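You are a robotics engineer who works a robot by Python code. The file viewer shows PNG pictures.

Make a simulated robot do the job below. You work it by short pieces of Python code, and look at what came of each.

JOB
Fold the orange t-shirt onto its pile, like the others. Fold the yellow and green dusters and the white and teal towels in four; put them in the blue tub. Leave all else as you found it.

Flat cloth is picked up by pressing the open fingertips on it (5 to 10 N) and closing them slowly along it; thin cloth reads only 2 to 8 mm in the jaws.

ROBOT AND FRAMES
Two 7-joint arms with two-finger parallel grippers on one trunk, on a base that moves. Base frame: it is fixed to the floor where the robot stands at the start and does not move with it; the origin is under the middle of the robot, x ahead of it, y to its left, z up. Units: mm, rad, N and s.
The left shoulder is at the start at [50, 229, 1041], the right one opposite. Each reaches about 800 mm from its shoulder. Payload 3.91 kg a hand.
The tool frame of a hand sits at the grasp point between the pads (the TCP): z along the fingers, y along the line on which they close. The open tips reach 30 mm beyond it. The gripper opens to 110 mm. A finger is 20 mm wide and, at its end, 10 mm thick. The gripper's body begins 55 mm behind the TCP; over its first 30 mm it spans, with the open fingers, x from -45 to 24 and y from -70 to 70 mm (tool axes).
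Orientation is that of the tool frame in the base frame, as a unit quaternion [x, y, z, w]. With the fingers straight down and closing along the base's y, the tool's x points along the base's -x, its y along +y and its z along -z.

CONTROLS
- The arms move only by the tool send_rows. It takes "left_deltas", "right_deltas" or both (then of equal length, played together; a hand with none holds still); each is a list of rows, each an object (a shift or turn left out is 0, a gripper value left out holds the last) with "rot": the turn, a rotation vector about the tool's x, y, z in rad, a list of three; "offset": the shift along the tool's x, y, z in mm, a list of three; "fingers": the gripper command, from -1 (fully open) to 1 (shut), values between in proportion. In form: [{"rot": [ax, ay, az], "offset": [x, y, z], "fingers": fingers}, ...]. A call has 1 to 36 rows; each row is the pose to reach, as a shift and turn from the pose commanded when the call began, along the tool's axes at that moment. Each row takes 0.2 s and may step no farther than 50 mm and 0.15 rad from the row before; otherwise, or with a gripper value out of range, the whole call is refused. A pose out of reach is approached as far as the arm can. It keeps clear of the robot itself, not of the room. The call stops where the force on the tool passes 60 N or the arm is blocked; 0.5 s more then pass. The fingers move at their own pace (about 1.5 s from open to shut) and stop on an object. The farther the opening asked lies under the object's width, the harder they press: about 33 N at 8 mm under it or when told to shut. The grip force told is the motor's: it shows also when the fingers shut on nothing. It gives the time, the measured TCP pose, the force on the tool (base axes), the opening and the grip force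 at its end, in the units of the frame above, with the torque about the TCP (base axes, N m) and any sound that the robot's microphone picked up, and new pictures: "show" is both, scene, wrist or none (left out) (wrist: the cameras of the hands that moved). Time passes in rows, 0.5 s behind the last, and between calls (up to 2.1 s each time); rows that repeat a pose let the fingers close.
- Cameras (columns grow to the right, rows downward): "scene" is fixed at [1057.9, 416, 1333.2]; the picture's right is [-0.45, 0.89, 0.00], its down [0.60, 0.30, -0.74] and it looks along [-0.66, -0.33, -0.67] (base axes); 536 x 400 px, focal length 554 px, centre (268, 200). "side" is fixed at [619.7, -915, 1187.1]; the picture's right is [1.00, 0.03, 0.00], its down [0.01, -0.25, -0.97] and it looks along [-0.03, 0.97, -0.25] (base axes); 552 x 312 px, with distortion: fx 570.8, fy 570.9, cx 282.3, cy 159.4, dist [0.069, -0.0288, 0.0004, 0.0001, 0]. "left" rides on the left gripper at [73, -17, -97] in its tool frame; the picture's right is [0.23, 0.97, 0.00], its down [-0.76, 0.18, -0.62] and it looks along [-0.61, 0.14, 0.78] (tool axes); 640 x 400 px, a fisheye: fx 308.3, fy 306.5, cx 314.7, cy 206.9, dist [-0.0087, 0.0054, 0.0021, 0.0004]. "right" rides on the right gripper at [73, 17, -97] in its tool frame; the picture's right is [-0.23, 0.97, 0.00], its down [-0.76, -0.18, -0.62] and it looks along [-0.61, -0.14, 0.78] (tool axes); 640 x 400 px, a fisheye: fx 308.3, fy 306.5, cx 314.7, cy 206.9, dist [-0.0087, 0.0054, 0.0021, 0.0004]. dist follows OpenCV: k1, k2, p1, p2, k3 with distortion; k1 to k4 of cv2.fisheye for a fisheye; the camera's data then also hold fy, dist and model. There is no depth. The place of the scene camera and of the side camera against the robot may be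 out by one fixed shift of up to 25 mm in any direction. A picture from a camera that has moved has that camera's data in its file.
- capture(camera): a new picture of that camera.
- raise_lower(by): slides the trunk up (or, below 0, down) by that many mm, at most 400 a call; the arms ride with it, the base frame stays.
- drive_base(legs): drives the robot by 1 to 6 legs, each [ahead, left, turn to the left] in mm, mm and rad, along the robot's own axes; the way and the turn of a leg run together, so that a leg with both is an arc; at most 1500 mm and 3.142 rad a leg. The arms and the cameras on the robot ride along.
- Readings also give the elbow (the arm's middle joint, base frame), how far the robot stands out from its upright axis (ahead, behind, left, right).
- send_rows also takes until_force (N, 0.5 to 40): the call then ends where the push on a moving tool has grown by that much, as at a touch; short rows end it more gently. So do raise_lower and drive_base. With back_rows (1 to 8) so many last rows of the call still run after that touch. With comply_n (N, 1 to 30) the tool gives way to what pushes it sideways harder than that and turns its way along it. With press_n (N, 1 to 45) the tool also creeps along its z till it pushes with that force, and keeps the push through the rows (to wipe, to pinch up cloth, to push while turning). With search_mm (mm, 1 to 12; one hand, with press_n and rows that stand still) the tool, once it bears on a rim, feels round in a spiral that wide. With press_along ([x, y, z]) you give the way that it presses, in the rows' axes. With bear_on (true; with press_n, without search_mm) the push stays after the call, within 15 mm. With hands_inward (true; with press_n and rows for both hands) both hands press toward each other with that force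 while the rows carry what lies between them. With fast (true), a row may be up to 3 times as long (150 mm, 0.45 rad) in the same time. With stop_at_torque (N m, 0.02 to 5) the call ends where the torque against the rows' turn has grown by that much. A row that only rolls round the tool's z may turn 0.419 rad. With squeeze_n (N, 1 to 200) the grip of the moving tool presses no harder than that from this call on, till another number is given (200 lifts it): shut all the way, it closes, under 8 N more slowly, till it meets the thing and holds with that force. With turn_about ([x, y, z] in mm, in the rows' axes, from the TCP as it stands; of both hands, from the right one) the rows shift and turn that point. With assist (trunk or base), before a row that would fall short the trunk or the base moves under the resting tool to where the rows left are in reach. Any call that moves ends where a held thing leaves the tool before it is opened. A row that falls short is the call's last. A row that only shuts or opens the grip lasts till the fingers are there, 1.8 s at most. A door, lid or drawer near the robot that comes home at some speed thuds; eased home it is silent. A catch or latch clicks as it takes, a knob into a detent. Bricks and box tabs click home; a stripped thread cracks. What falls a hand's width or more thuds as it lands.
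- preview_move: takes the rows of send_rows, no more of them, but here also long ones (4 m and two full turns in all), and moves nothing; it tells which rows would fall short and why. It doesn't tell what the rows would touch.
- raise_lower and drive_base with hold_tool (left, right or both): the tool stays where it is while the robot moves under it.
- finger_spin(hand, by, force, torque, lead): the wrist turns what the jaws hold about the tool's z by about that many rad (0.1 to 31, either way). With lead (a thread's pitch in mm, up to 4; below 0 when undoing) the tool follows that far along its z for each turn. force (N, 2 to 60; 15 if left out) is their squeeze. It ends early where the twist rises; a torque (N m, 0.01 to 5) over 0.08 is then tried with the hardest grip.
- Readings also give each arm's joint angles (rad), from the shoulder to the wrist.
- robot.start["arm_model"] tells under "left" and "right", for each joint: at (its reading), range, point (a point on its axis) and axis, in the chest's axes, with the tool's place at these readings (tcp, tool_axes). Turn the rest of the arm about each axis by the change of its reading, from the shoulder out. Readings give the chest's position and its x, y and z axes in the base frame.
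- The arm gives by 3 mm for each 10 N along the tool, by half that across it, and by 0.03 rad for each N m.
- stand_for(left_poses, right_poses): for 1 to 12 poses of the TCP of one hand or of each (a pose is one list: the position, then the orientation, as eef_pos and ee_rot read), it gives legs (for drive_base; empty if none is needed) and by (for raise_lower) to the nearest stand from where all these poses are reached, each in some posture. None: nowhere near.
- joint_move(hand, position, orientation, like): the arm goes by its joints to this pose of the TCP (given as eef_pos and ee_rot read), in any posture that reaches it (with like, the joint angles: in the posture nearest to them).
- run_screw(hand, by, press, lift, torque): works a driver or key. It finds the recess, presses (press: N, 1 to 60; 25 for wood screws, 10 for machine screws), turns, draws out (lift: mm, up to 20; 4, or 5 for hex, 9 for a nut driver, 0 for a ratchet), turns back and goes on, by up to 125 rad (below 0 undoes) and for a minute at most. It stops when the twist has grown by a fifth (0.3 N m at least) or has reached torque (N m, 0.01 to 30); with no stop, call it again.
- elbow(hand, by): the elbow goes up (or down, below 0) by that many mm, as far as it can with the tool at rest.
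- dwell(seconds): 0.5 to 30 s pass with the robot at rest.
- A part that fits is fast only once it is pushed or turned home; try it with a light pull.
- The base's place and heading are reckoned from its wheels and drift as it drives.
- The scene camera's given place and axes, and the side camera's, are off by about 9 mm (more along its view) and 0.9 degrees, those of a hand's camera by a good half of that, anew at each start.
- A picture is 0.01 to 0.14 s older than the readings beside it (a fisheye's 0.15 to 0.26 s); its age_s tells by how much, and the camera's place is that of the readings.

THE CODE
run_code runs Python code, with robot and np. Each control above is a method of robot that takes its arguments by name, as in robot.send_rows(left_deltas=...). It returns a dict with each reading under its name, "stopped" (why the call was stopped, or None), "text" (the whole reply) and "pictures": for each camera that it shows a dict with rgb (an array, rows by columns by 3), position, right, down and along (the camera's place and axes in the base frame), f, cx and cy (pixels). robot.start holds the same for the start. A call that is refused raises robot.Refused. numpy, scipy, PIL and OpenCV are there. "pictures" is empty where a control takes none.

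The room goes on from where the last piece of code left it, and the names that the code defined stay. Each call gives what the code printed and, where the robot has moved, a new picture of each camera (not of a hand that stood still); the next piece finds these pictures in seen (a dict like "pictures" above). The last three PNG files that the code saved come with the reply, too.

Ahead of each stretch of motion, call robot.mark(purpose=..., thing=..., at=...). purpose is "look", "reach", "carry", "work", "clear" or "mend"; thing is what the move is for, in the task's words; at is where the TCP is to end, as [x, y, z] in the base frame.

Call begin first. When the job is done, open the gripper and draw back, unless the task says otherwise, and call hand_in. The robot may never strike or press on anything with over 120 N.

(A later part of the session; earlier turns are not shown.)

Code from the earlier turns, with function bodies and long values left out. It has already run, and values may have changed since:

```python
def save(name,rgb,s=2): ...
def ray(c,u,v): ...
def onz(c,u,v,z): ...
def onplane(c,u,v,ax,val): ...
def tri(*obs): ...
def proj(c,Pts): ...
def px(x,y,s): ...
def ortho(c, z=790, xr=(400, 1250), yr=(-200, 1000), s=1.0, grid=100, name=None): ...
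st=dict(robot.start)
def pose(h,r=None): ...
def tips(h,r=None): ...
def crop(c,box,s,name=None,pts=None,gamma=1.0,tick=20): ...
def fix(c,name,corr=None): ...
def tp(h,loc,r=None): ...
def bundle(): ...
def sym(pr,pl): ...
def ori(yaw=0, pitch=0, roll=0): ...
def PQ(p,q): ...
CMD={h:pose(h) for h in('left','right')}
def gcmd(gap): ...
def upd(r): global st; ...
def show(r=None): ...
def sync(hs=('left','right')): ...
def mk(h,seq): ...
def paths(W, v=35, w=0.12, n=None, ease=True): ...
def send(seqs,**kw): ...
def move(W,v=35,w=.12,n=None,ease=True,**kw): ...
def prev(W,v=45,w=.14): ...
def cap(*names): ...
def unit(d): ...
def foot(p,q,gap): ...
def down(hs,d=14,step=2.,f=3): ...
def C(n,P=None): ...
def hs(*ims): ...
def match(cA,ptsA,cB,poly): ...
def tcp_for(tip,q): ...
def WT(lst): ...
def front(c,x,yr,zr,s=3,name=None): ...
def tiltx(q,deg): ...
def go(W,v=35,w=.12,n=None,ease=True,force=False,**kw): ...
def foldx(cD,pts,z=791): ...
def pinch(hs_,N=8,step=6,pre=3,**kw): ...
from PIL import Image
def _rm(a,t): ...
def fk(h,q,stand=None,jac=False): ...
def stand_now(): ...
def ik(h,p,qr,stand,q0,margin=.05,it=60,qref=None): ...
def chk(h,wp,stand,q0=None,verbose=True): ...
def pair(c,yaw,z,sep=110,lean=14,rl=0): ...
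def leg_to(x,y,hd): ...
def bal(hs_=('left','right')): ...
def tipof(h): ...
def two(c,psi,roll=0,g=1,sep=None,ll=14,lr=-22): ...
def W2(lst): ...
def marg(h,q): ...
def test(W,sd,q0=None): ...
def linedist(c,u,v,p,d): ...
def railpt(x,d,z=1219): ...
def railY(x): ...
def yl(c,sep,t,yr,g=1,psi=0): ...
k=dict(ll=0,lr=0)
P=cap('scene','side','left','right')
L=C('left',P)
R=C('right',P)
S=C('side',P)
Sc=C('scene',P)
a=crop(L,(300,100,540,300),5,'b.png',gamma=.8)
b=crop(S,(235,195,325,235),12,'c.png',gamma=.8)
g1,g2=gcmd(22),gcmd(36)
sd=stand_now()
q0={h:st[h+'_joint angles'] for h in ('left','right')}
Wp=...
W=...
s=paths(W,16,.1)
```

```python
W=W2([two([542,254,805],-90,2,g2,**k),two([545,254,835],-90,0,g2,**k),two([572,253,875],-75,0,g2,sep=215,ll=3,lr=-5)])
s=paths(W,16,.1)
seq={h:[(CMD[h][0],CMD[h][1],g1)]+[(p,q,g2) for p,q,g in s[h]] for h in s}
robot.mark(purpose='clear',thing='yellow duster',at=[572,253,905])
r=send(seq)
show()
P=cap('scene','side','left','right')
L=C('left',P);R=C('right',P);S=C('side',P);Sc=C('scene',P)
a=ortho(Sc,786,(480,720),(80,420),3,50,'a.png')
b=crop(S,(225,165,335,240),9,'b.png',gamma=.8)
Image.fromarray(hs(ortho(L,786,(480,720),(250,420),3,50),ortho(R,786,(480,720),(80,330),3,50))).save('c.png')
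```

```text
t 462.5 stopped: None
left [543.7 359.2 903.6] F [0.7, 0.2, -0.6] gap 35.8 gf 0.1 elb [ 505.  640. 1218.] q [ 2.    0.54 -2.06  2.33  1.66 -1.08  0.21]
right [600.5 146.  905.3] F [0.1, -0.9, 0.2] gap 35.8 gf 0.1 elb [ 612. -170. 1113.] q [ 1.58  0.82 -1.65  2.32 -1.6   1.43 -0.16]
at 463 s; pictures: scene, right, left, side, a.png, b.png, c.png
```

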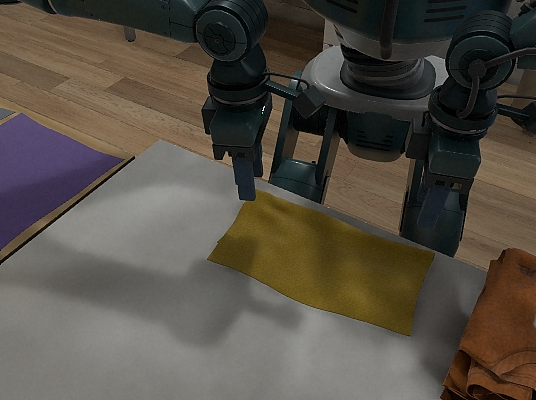

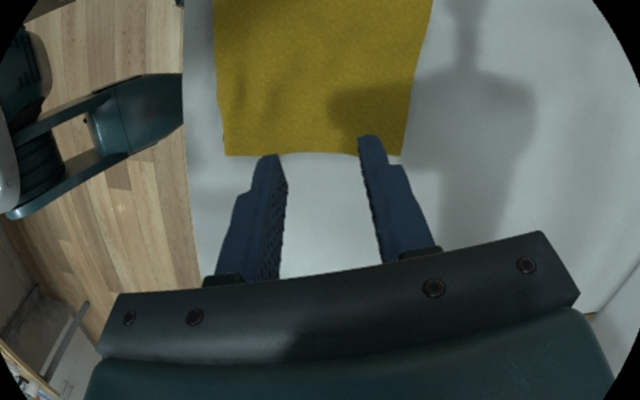

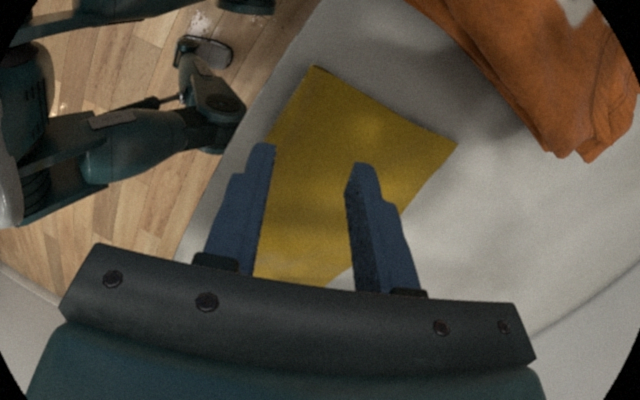

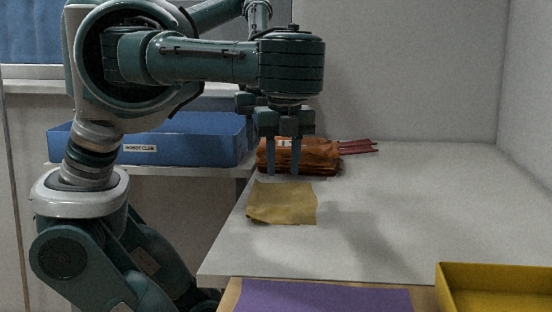

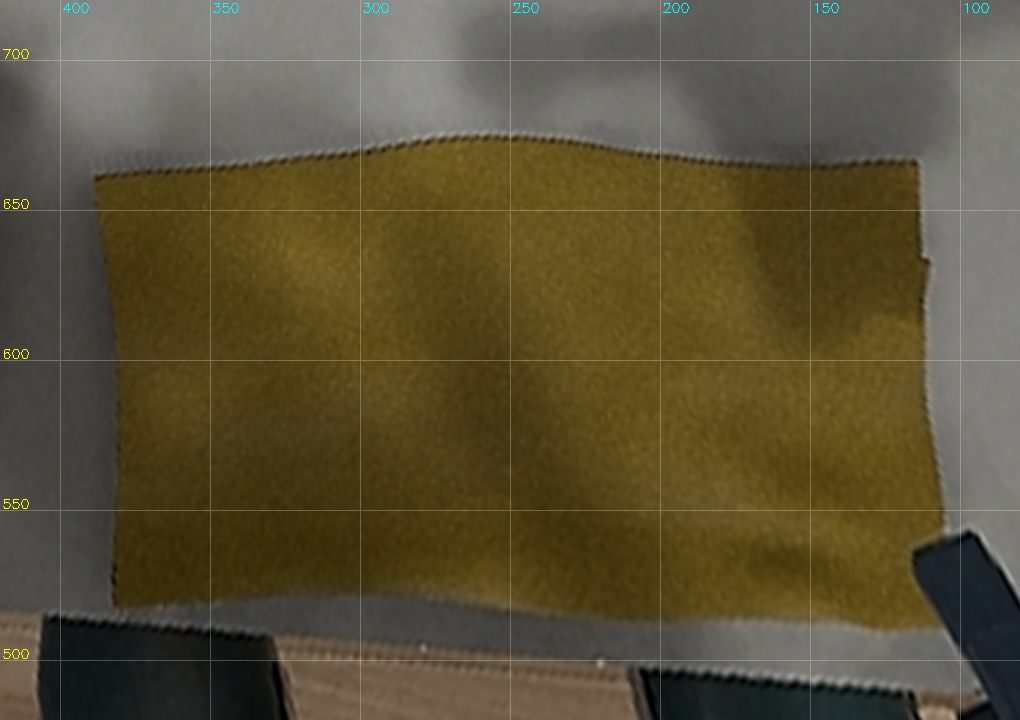

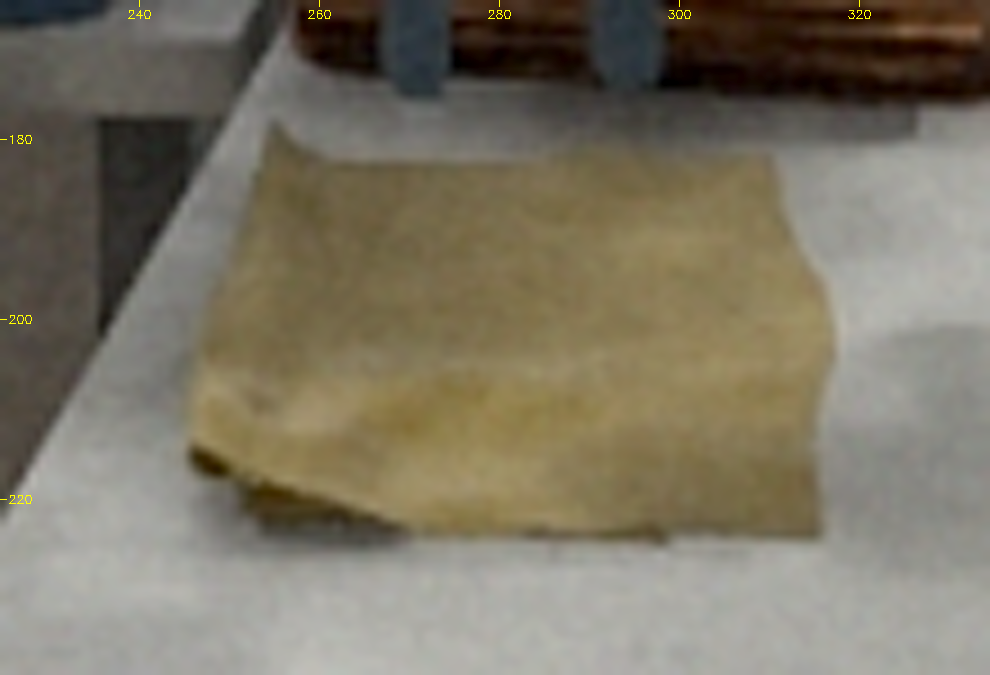

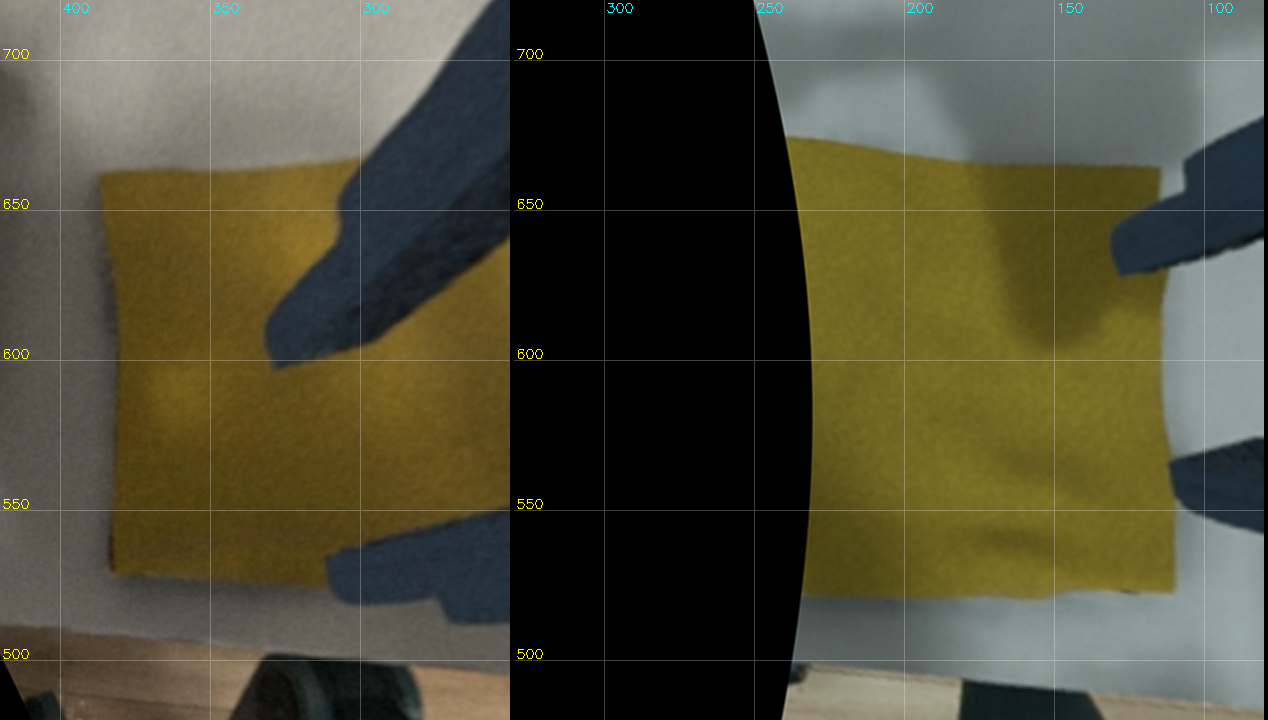

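```python
SEP=88
W=W2([two([590,250,875],-45,0,g2,sep=170,ll=9,lr=-14),two([594,249,840],-10,0,g2,sep=105),two([594,249,810],0,0,g2),two([594,249,795],0,0,g2)])
robot.mark(purpose='reach',thing='yellow duster',at=[594,249,815])
r=go(W,v=30,w=.12)
if r is not None:
    r=down(('left','right'),14)
show();print(tipof('left'),tipof('right'))
P=cap('scene','side','left','right')
L=C('left',P);R=C('right',P);S=C('side',P);Sc=C('scene',P)
a=crop(Sc,(190,130,460,360),3.5,'a.png')
```

```text
t 467.6 stopped: stopped in row 6 (left hand): the force on the tool changed by as much as was asked; the commanded pose now lies on the row's line, as far along as the tool got
left [541.8 249.4 815.2] F [0.8, -0.3, 0.1] gap 35.8 gf 0.1 elb [ 585.  490. 1158.] q [ 1.76  0.   -2.11  2.17  1.17 -1.14  2.12]
right [649.7 247.9 816.3] F [0.3, -1.2, 0.5] gap 35.8 gf 0.0 elb [ 655.  -41. 1045.] q [ 1.35  0.37 -1.66  1.59 -1.4   1.48 -1.77]
[549.00405318 249.32595146 786.07790985] [638.45550804 247.98177376 788.48714841]
at 468 s; pictures: scene, right, left, side, a.png
```

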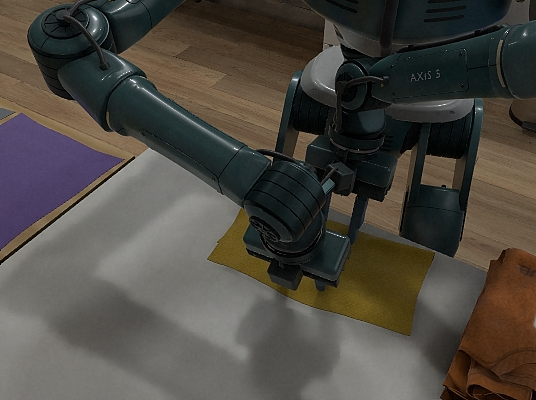

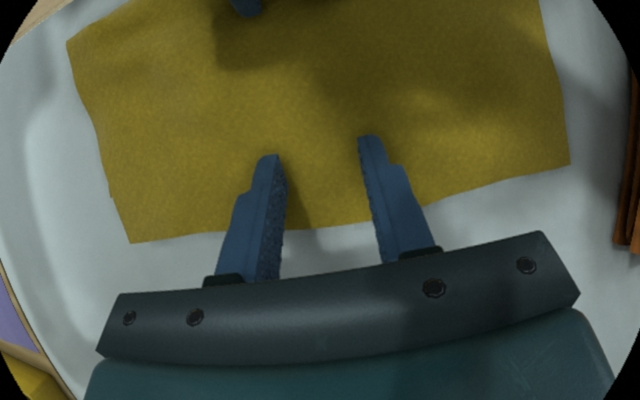

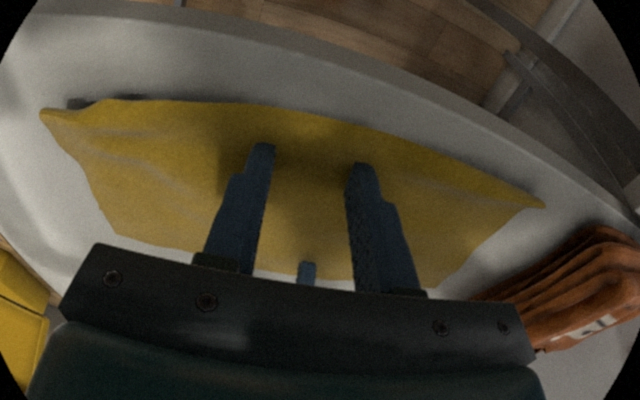

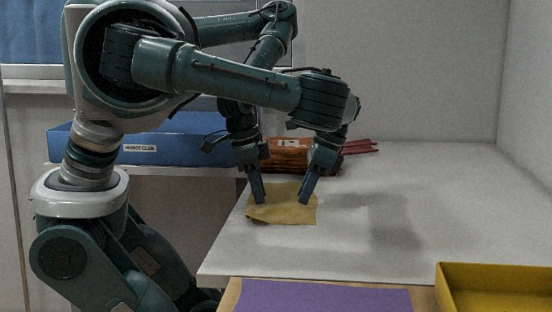

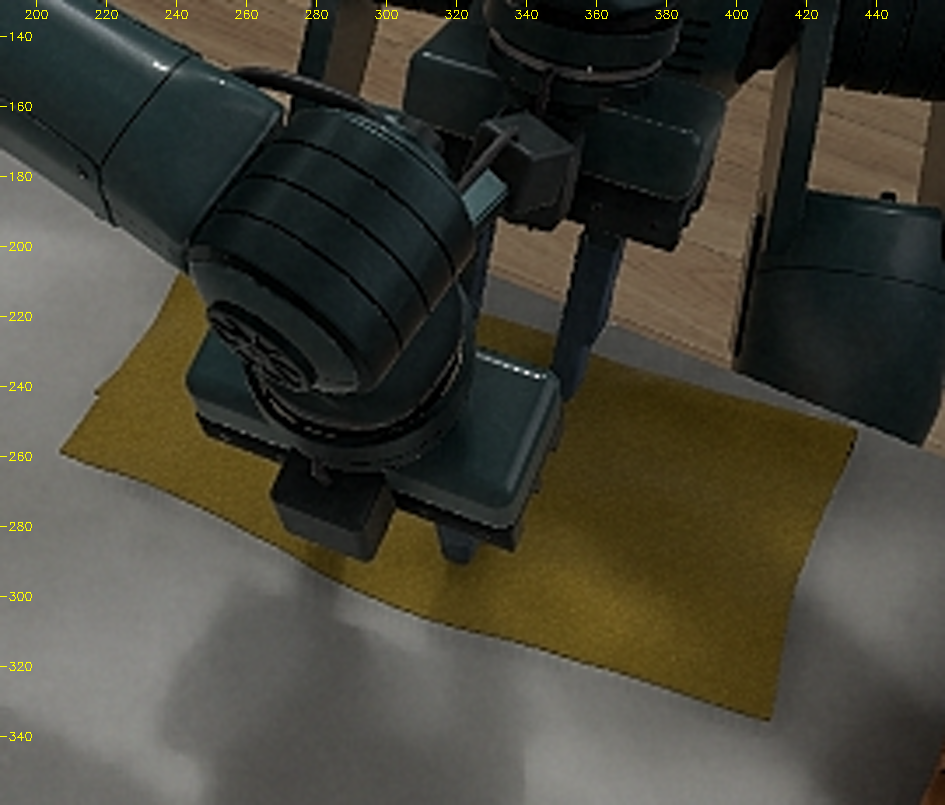

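```python
robot.mark(purpose='work',thing='yellow duster',at=[594,249,814])
r=pinch(('left','right'),N=8)
show();print(tipof('left'),tipof('right'))
ok=all(st[h+'_finger_gap']>1.8 for h in ('left','right'))
if ok:
    W=W2([two([594,249,810],0,0),two([594,249,845],0,0)])
    robot.mark(purpose='work',thing='yellow duster',at=[594,249,873])
    r=go(W,v=14);show()
P=cap('scene','side','left','right')
L=C('left',P);R=C('right',P);S=C('side',P);Sc=C('scene',P)
a=crop(Sc,(190,130,460,360),3.5,'a.png')
b=crop(S,(215,140,345,240),7,'b.png',gamma=.8)
```

```text
t 471.2 stopped: None
left [543.7 249.1 814.8] F [2.7, -0.1, 9.2] gap 2.2 gf 28.3 elb [ 585.  490. 1157.] q [ 1.75  0.   -2.11  2.17  1.16 -1.14  2.11]
right [647.9 249.6 815.3] F [-1.2, -0.7, 9.2] gap 1.9 gf 33.0 elb [ 655.  -40. 1043.] q [ 1.35  0.37 -1.66  1.59 -1.4   1.48 -1.77]
[551.08458583 248.98089378 785.72331336] [636.65550804 249.68177376 787.48714841]
t 472.8 stopped: None
left [542.5 249.2 873.7] F [3.2, -0.5, -0.5] gap 1.9 gf 27.8 elb [ 574.  504. 1197.] q [ 1.88  0.06 -1.97  2.23  1.35 -1.19  2.05]
right [648.7 247.5 873.1] F [-2.1, -1.0, -0.1] gap 1.9 gf 33.4 elb [ 659.  -46. 1071.] q [ 1.43  0.39 -1.59  1.65 -1.32  1.57 -1.72]
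at 473 s; pictures: scene, right, left, side, a.png, b.png
```

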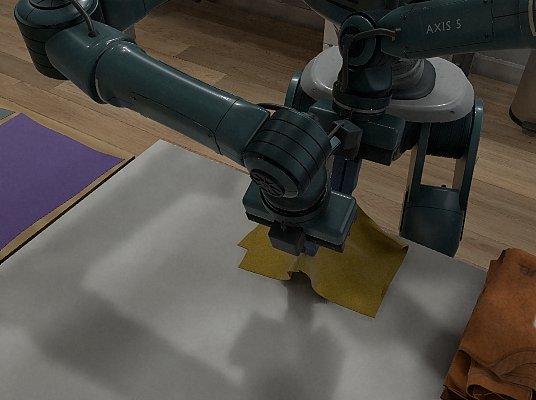

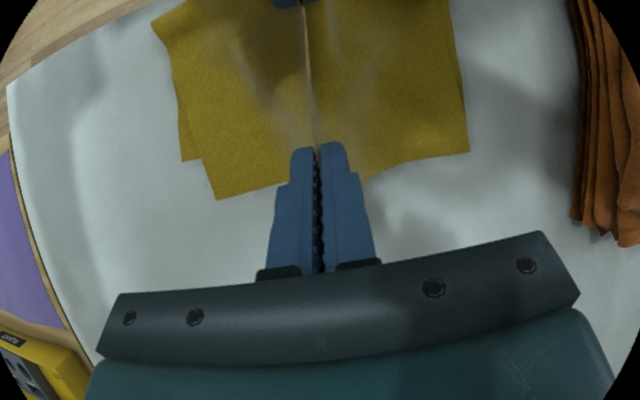

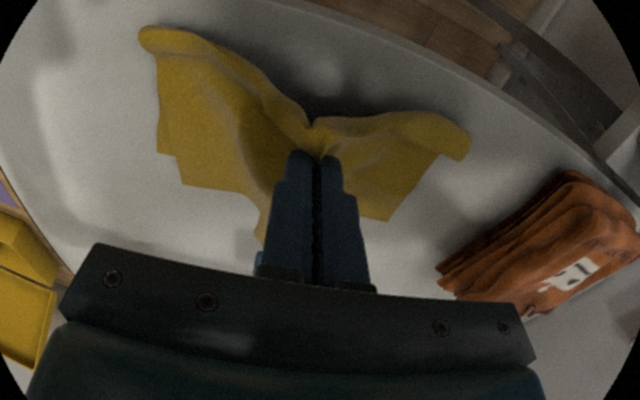

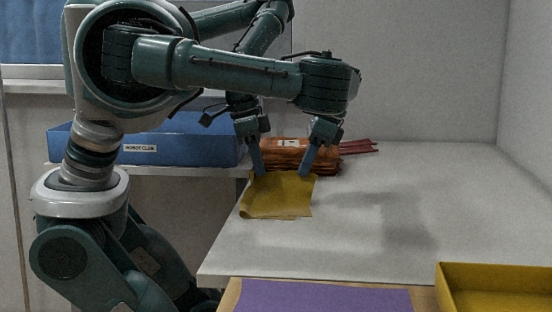

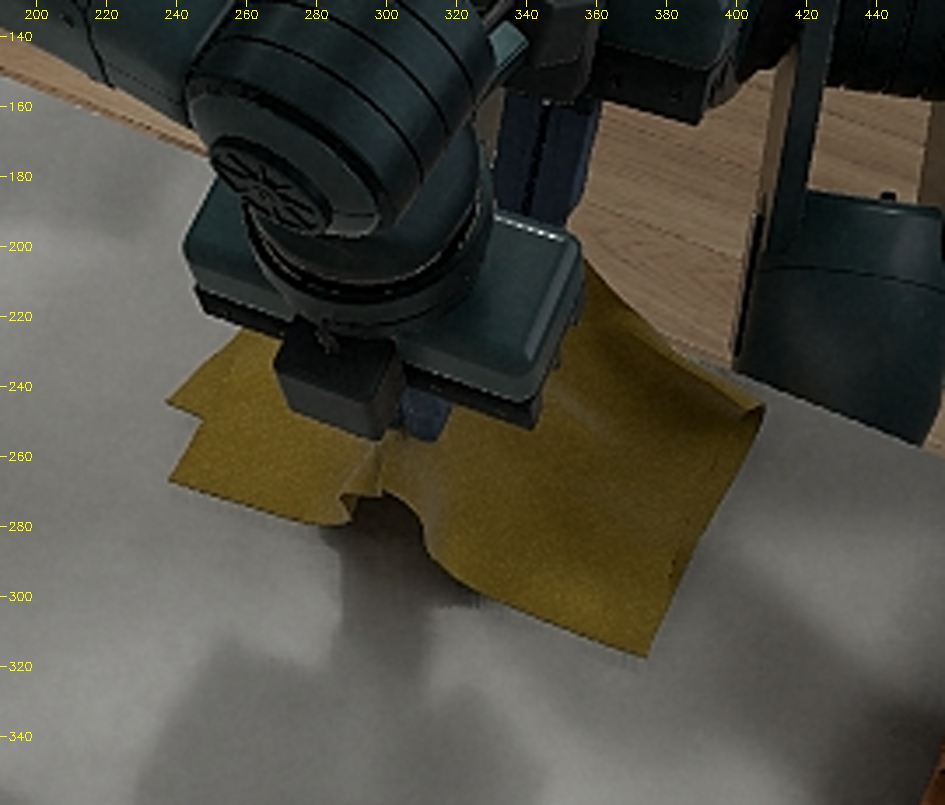

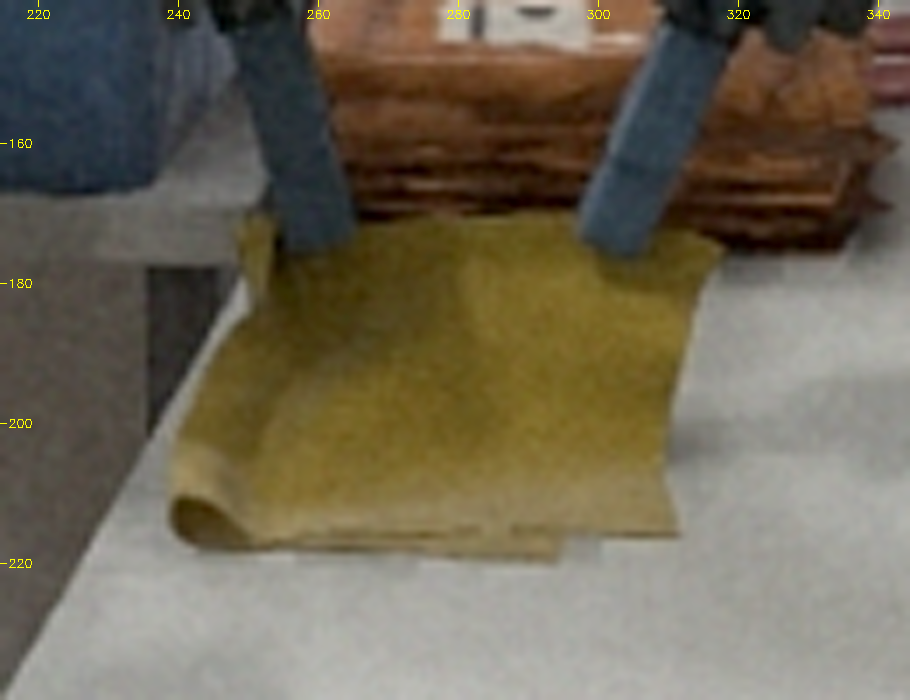

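```python
a=crop(Sc,(260,240,350,320),10,'a.png',gamma=.5)
b=crop(L,(120,10,490,260),3.5,'b.png',gamma=.6)
c=crop(R,(140,0,490,220),3.5,'c.png',gamma=.7)
for uv in [(181,162),(202,158),(216,199),(470,151),(151,24)]: print('R',uv,onz(R,*uv,786).round())
```

```text
R (181, 162) [622. 139. 786.]
R (202, 158) [624. 158. 786.]
R (216, 199) [656. 160. 786.]
R (470, 151) [656. 345. 786.]
R (151, 24) [507. 138. 786.]
at 473 s; pictures: a.png, b.png, c.png
```

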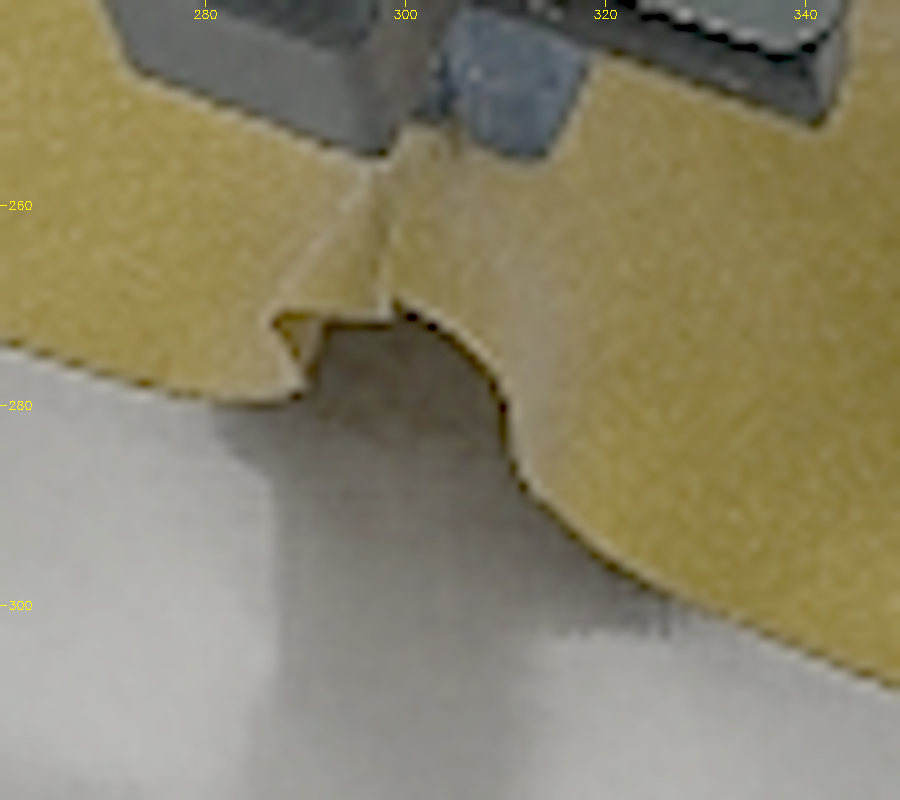

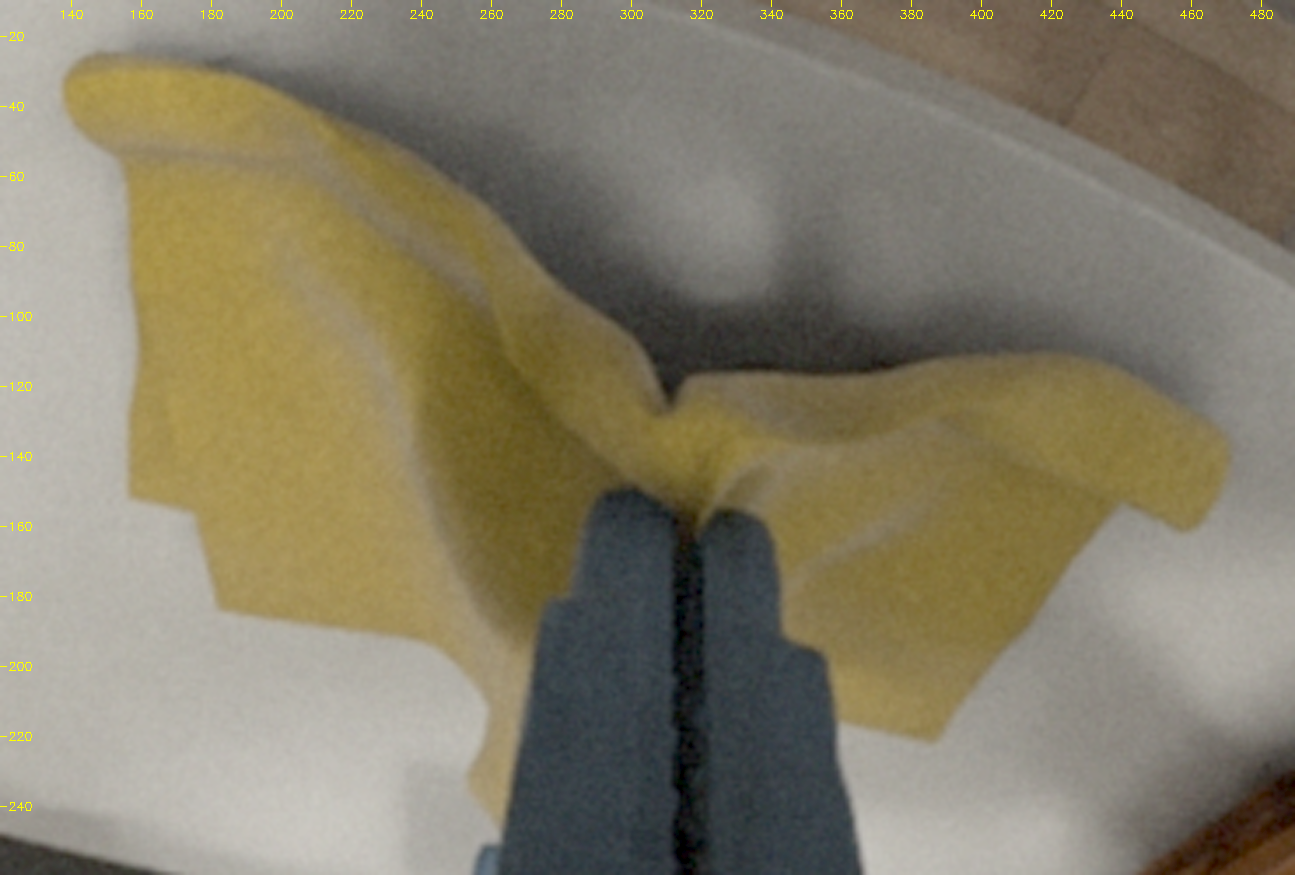

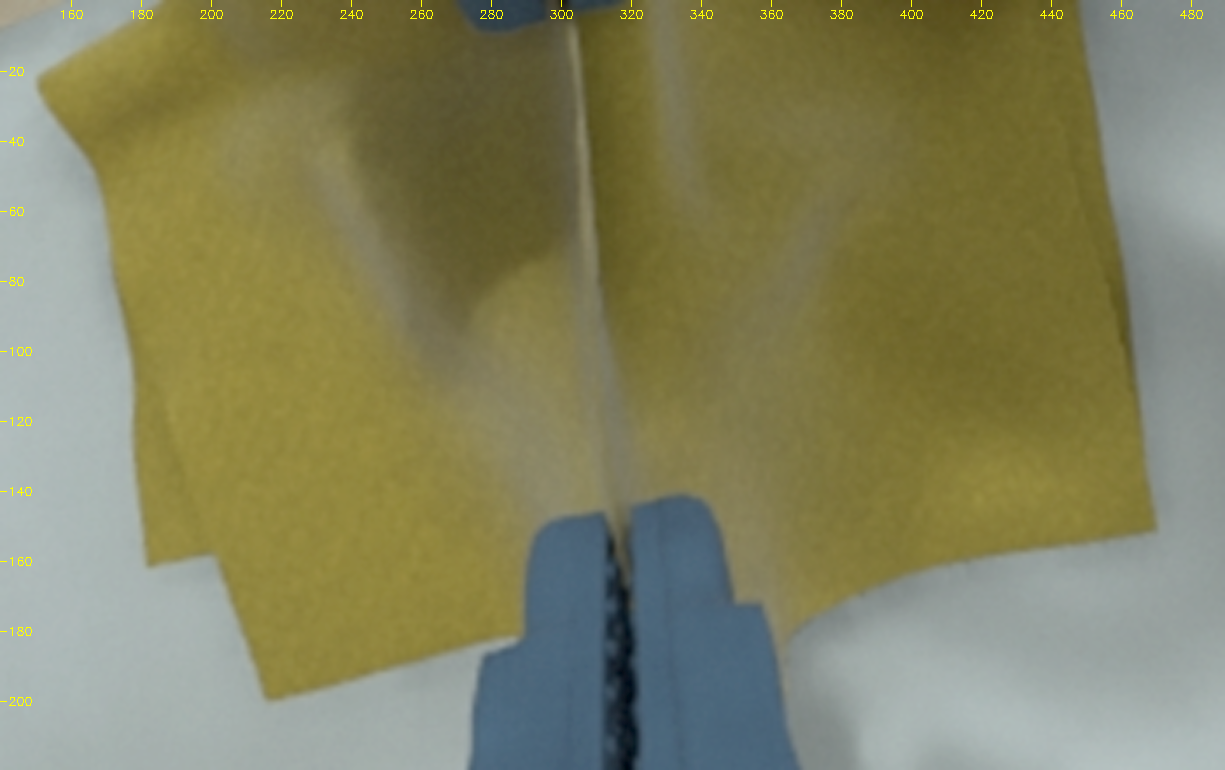

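```python
robot.mark(purpose='mend',thing='yellow duster',at=[632,249,835])
r=go(W2([two([620,249,842],0,0),two([632,249,825],0,0),two([632,249,806],0,0)]),v=14)
g3=gcmd(66)
W=W2([two([632,249,812],0,0,g2),two([632,249,850],-5,0,g2,sep=100),two([630,250,872],-45,0,gcmd(50),sep=170,ll=9,lr=-14),two([630,250,865],-80,0,g3,sep=195,ll=2,lr=-3)])
s=paths(W,28,.12)
seq={h:[(CMD[h][0],CMD[h][1],g1)]+s[h] for h in s}
seq={h:[seq[h][0]]+[(p,q,min(g,g2)) for p,q,g in seq[h][1:]] for h in seq}
t=robot.preview_move(**{h+'_deltas':mk(h,x) for h,x in seq.items()})['text'];print(t)
if 'every row' in t: r=send(seq)
show()
P=cap('scene','side','left','right')
L=C('left',P);R=C('right',P);S=C('side',P);Sc=C('scene',P)
a=ortho(Sc,786,(500,760),(80,420),3,50,'a.png')
b=crop(S,(235,160,355,240),8,'b.png',gamma=.8)
Image.fromarray(hs(ortho(L,786,(500,760),(250,420),3,50),ortho(R,786,(500,760),(80,330),3,50))).save('c.png')
```

```text
every row is in reach
t 478.3 stopped: None
left [611.9 348.  893.3] F [0.6, -0.1, -0.4] gap 64.6 gf 0.2 elb [ 529.  620. 1198.] q [ 1.91  0.46 -2.03  2.06  1.72 -1.13 -0.06]
right [647.7 150.6 895.5] F [0.1, -1.1, 0.3] gap 65.9 gf 0.1 elb [ 620. -157. 1112.] q [ 1.58  0.78 -1.67  2.15 -1.62  1.44 -0.2 ]
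at 478 s; pictures: scene, right, left, side, a.png, b.png, c.png
```

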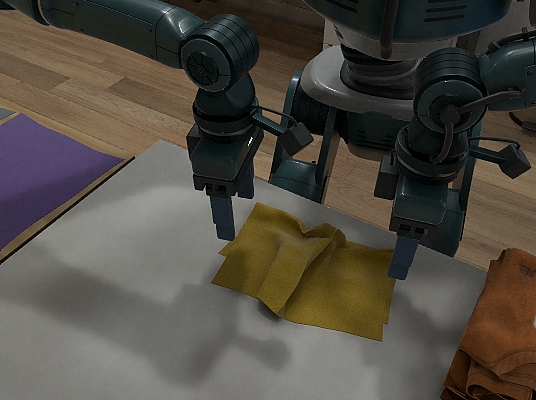

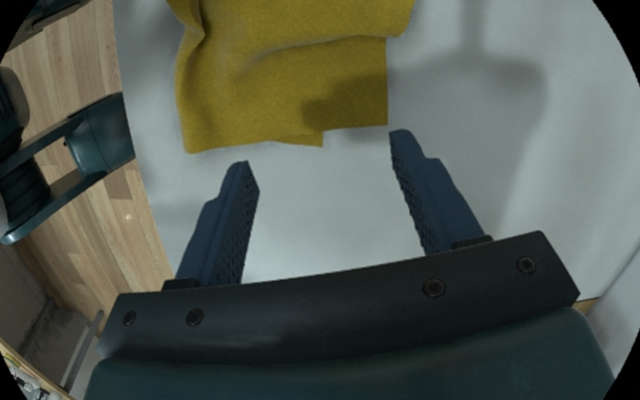

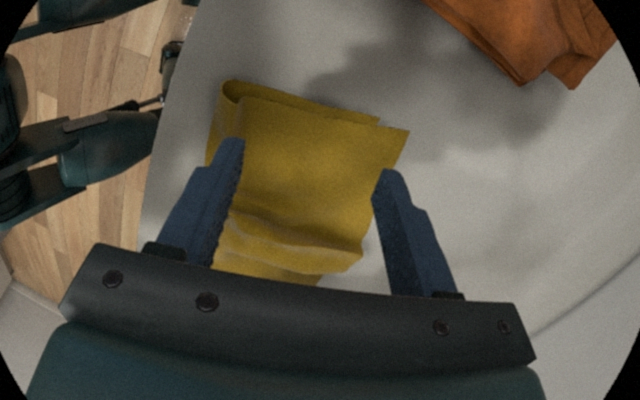

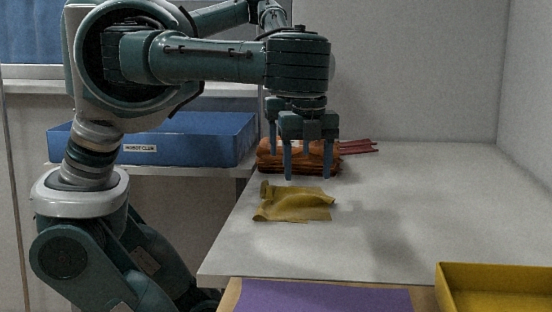

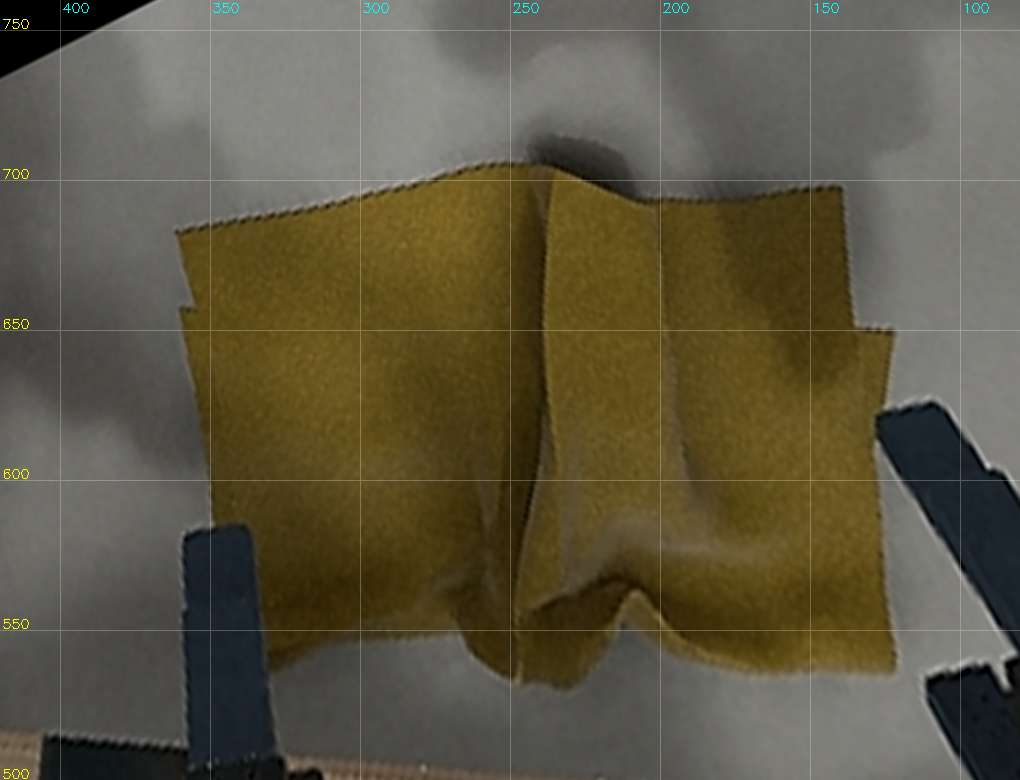

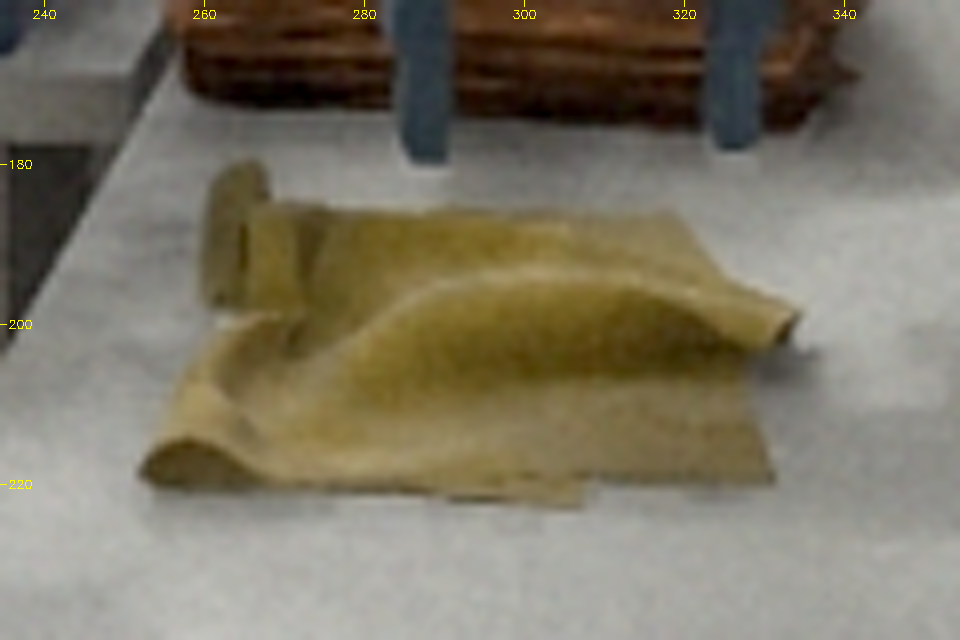

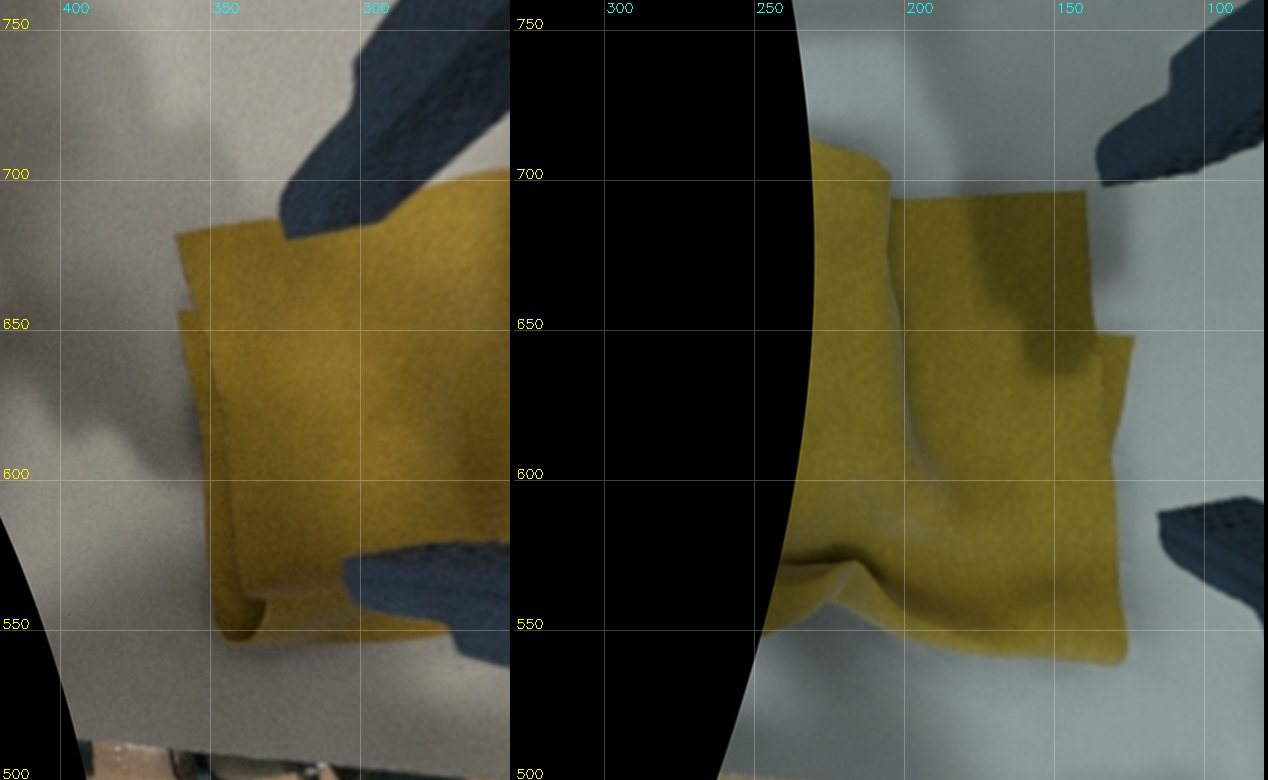

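```python
qL,qR=ori(-79,0,0),ori(-87,0,0)
W={'left':WT([([660,344,830],qL,gcmd(34)),([671.5,343,806],qL,gcmd(24)),([671.5,343,793],qL,gcmd(24))]),
   'right':WT([([672,156,832],qR,gcmd(38)),([679,157,808],qR,gcmd(28)),([679,157,795],qR,gcmd(28))])}
robot.mark(purpose='mend',thing='yellow duster',at=[671,343,823])
r=go(W,v=16);show()
P=cap('scene','side','left','right')
L=C('left',P);R=C('right',P);S=C('side',P);Sc=C('scene',P)
a=crop(L,(240,90,420,230),5,gamma=.7);b=crop(R,(230,80,410,220),5,gamma=.8)
Image.fromarray(hs(a,b)).save('a.png')
Image.fromarray(hs(ortho(L,785,(630,720),(300,390),8,10),ortho(R,785,(630,720),(110,200),8,10))).save('c.png')
print(tipof('left'),tipof('right'))
```

```text
t 480.3 stopped: None
left [670.6 343.1 821.7] F [0.5, -0.2, -0.4] gap 23.7 gf 0.0 elb [ 559.  585. 1152.] q [ 1.74  0.32 -2.1   1.76  1.65 -1.08 -0.17]
right [679.8 154.7 823.8] F [-0.1, -1.1, 0.3] gap 28.2 gf 0.1 elb [ 630. -135. 1078.] q [ 1.45  0.69 -1.76  1.97 -1.76  1.37 -0.14]
[670.6 343.1 791.7] [679.88481642 154.70203943 793.80011997]
at 480 s; pictures: scene, right, left, side, a.png, c.png
```

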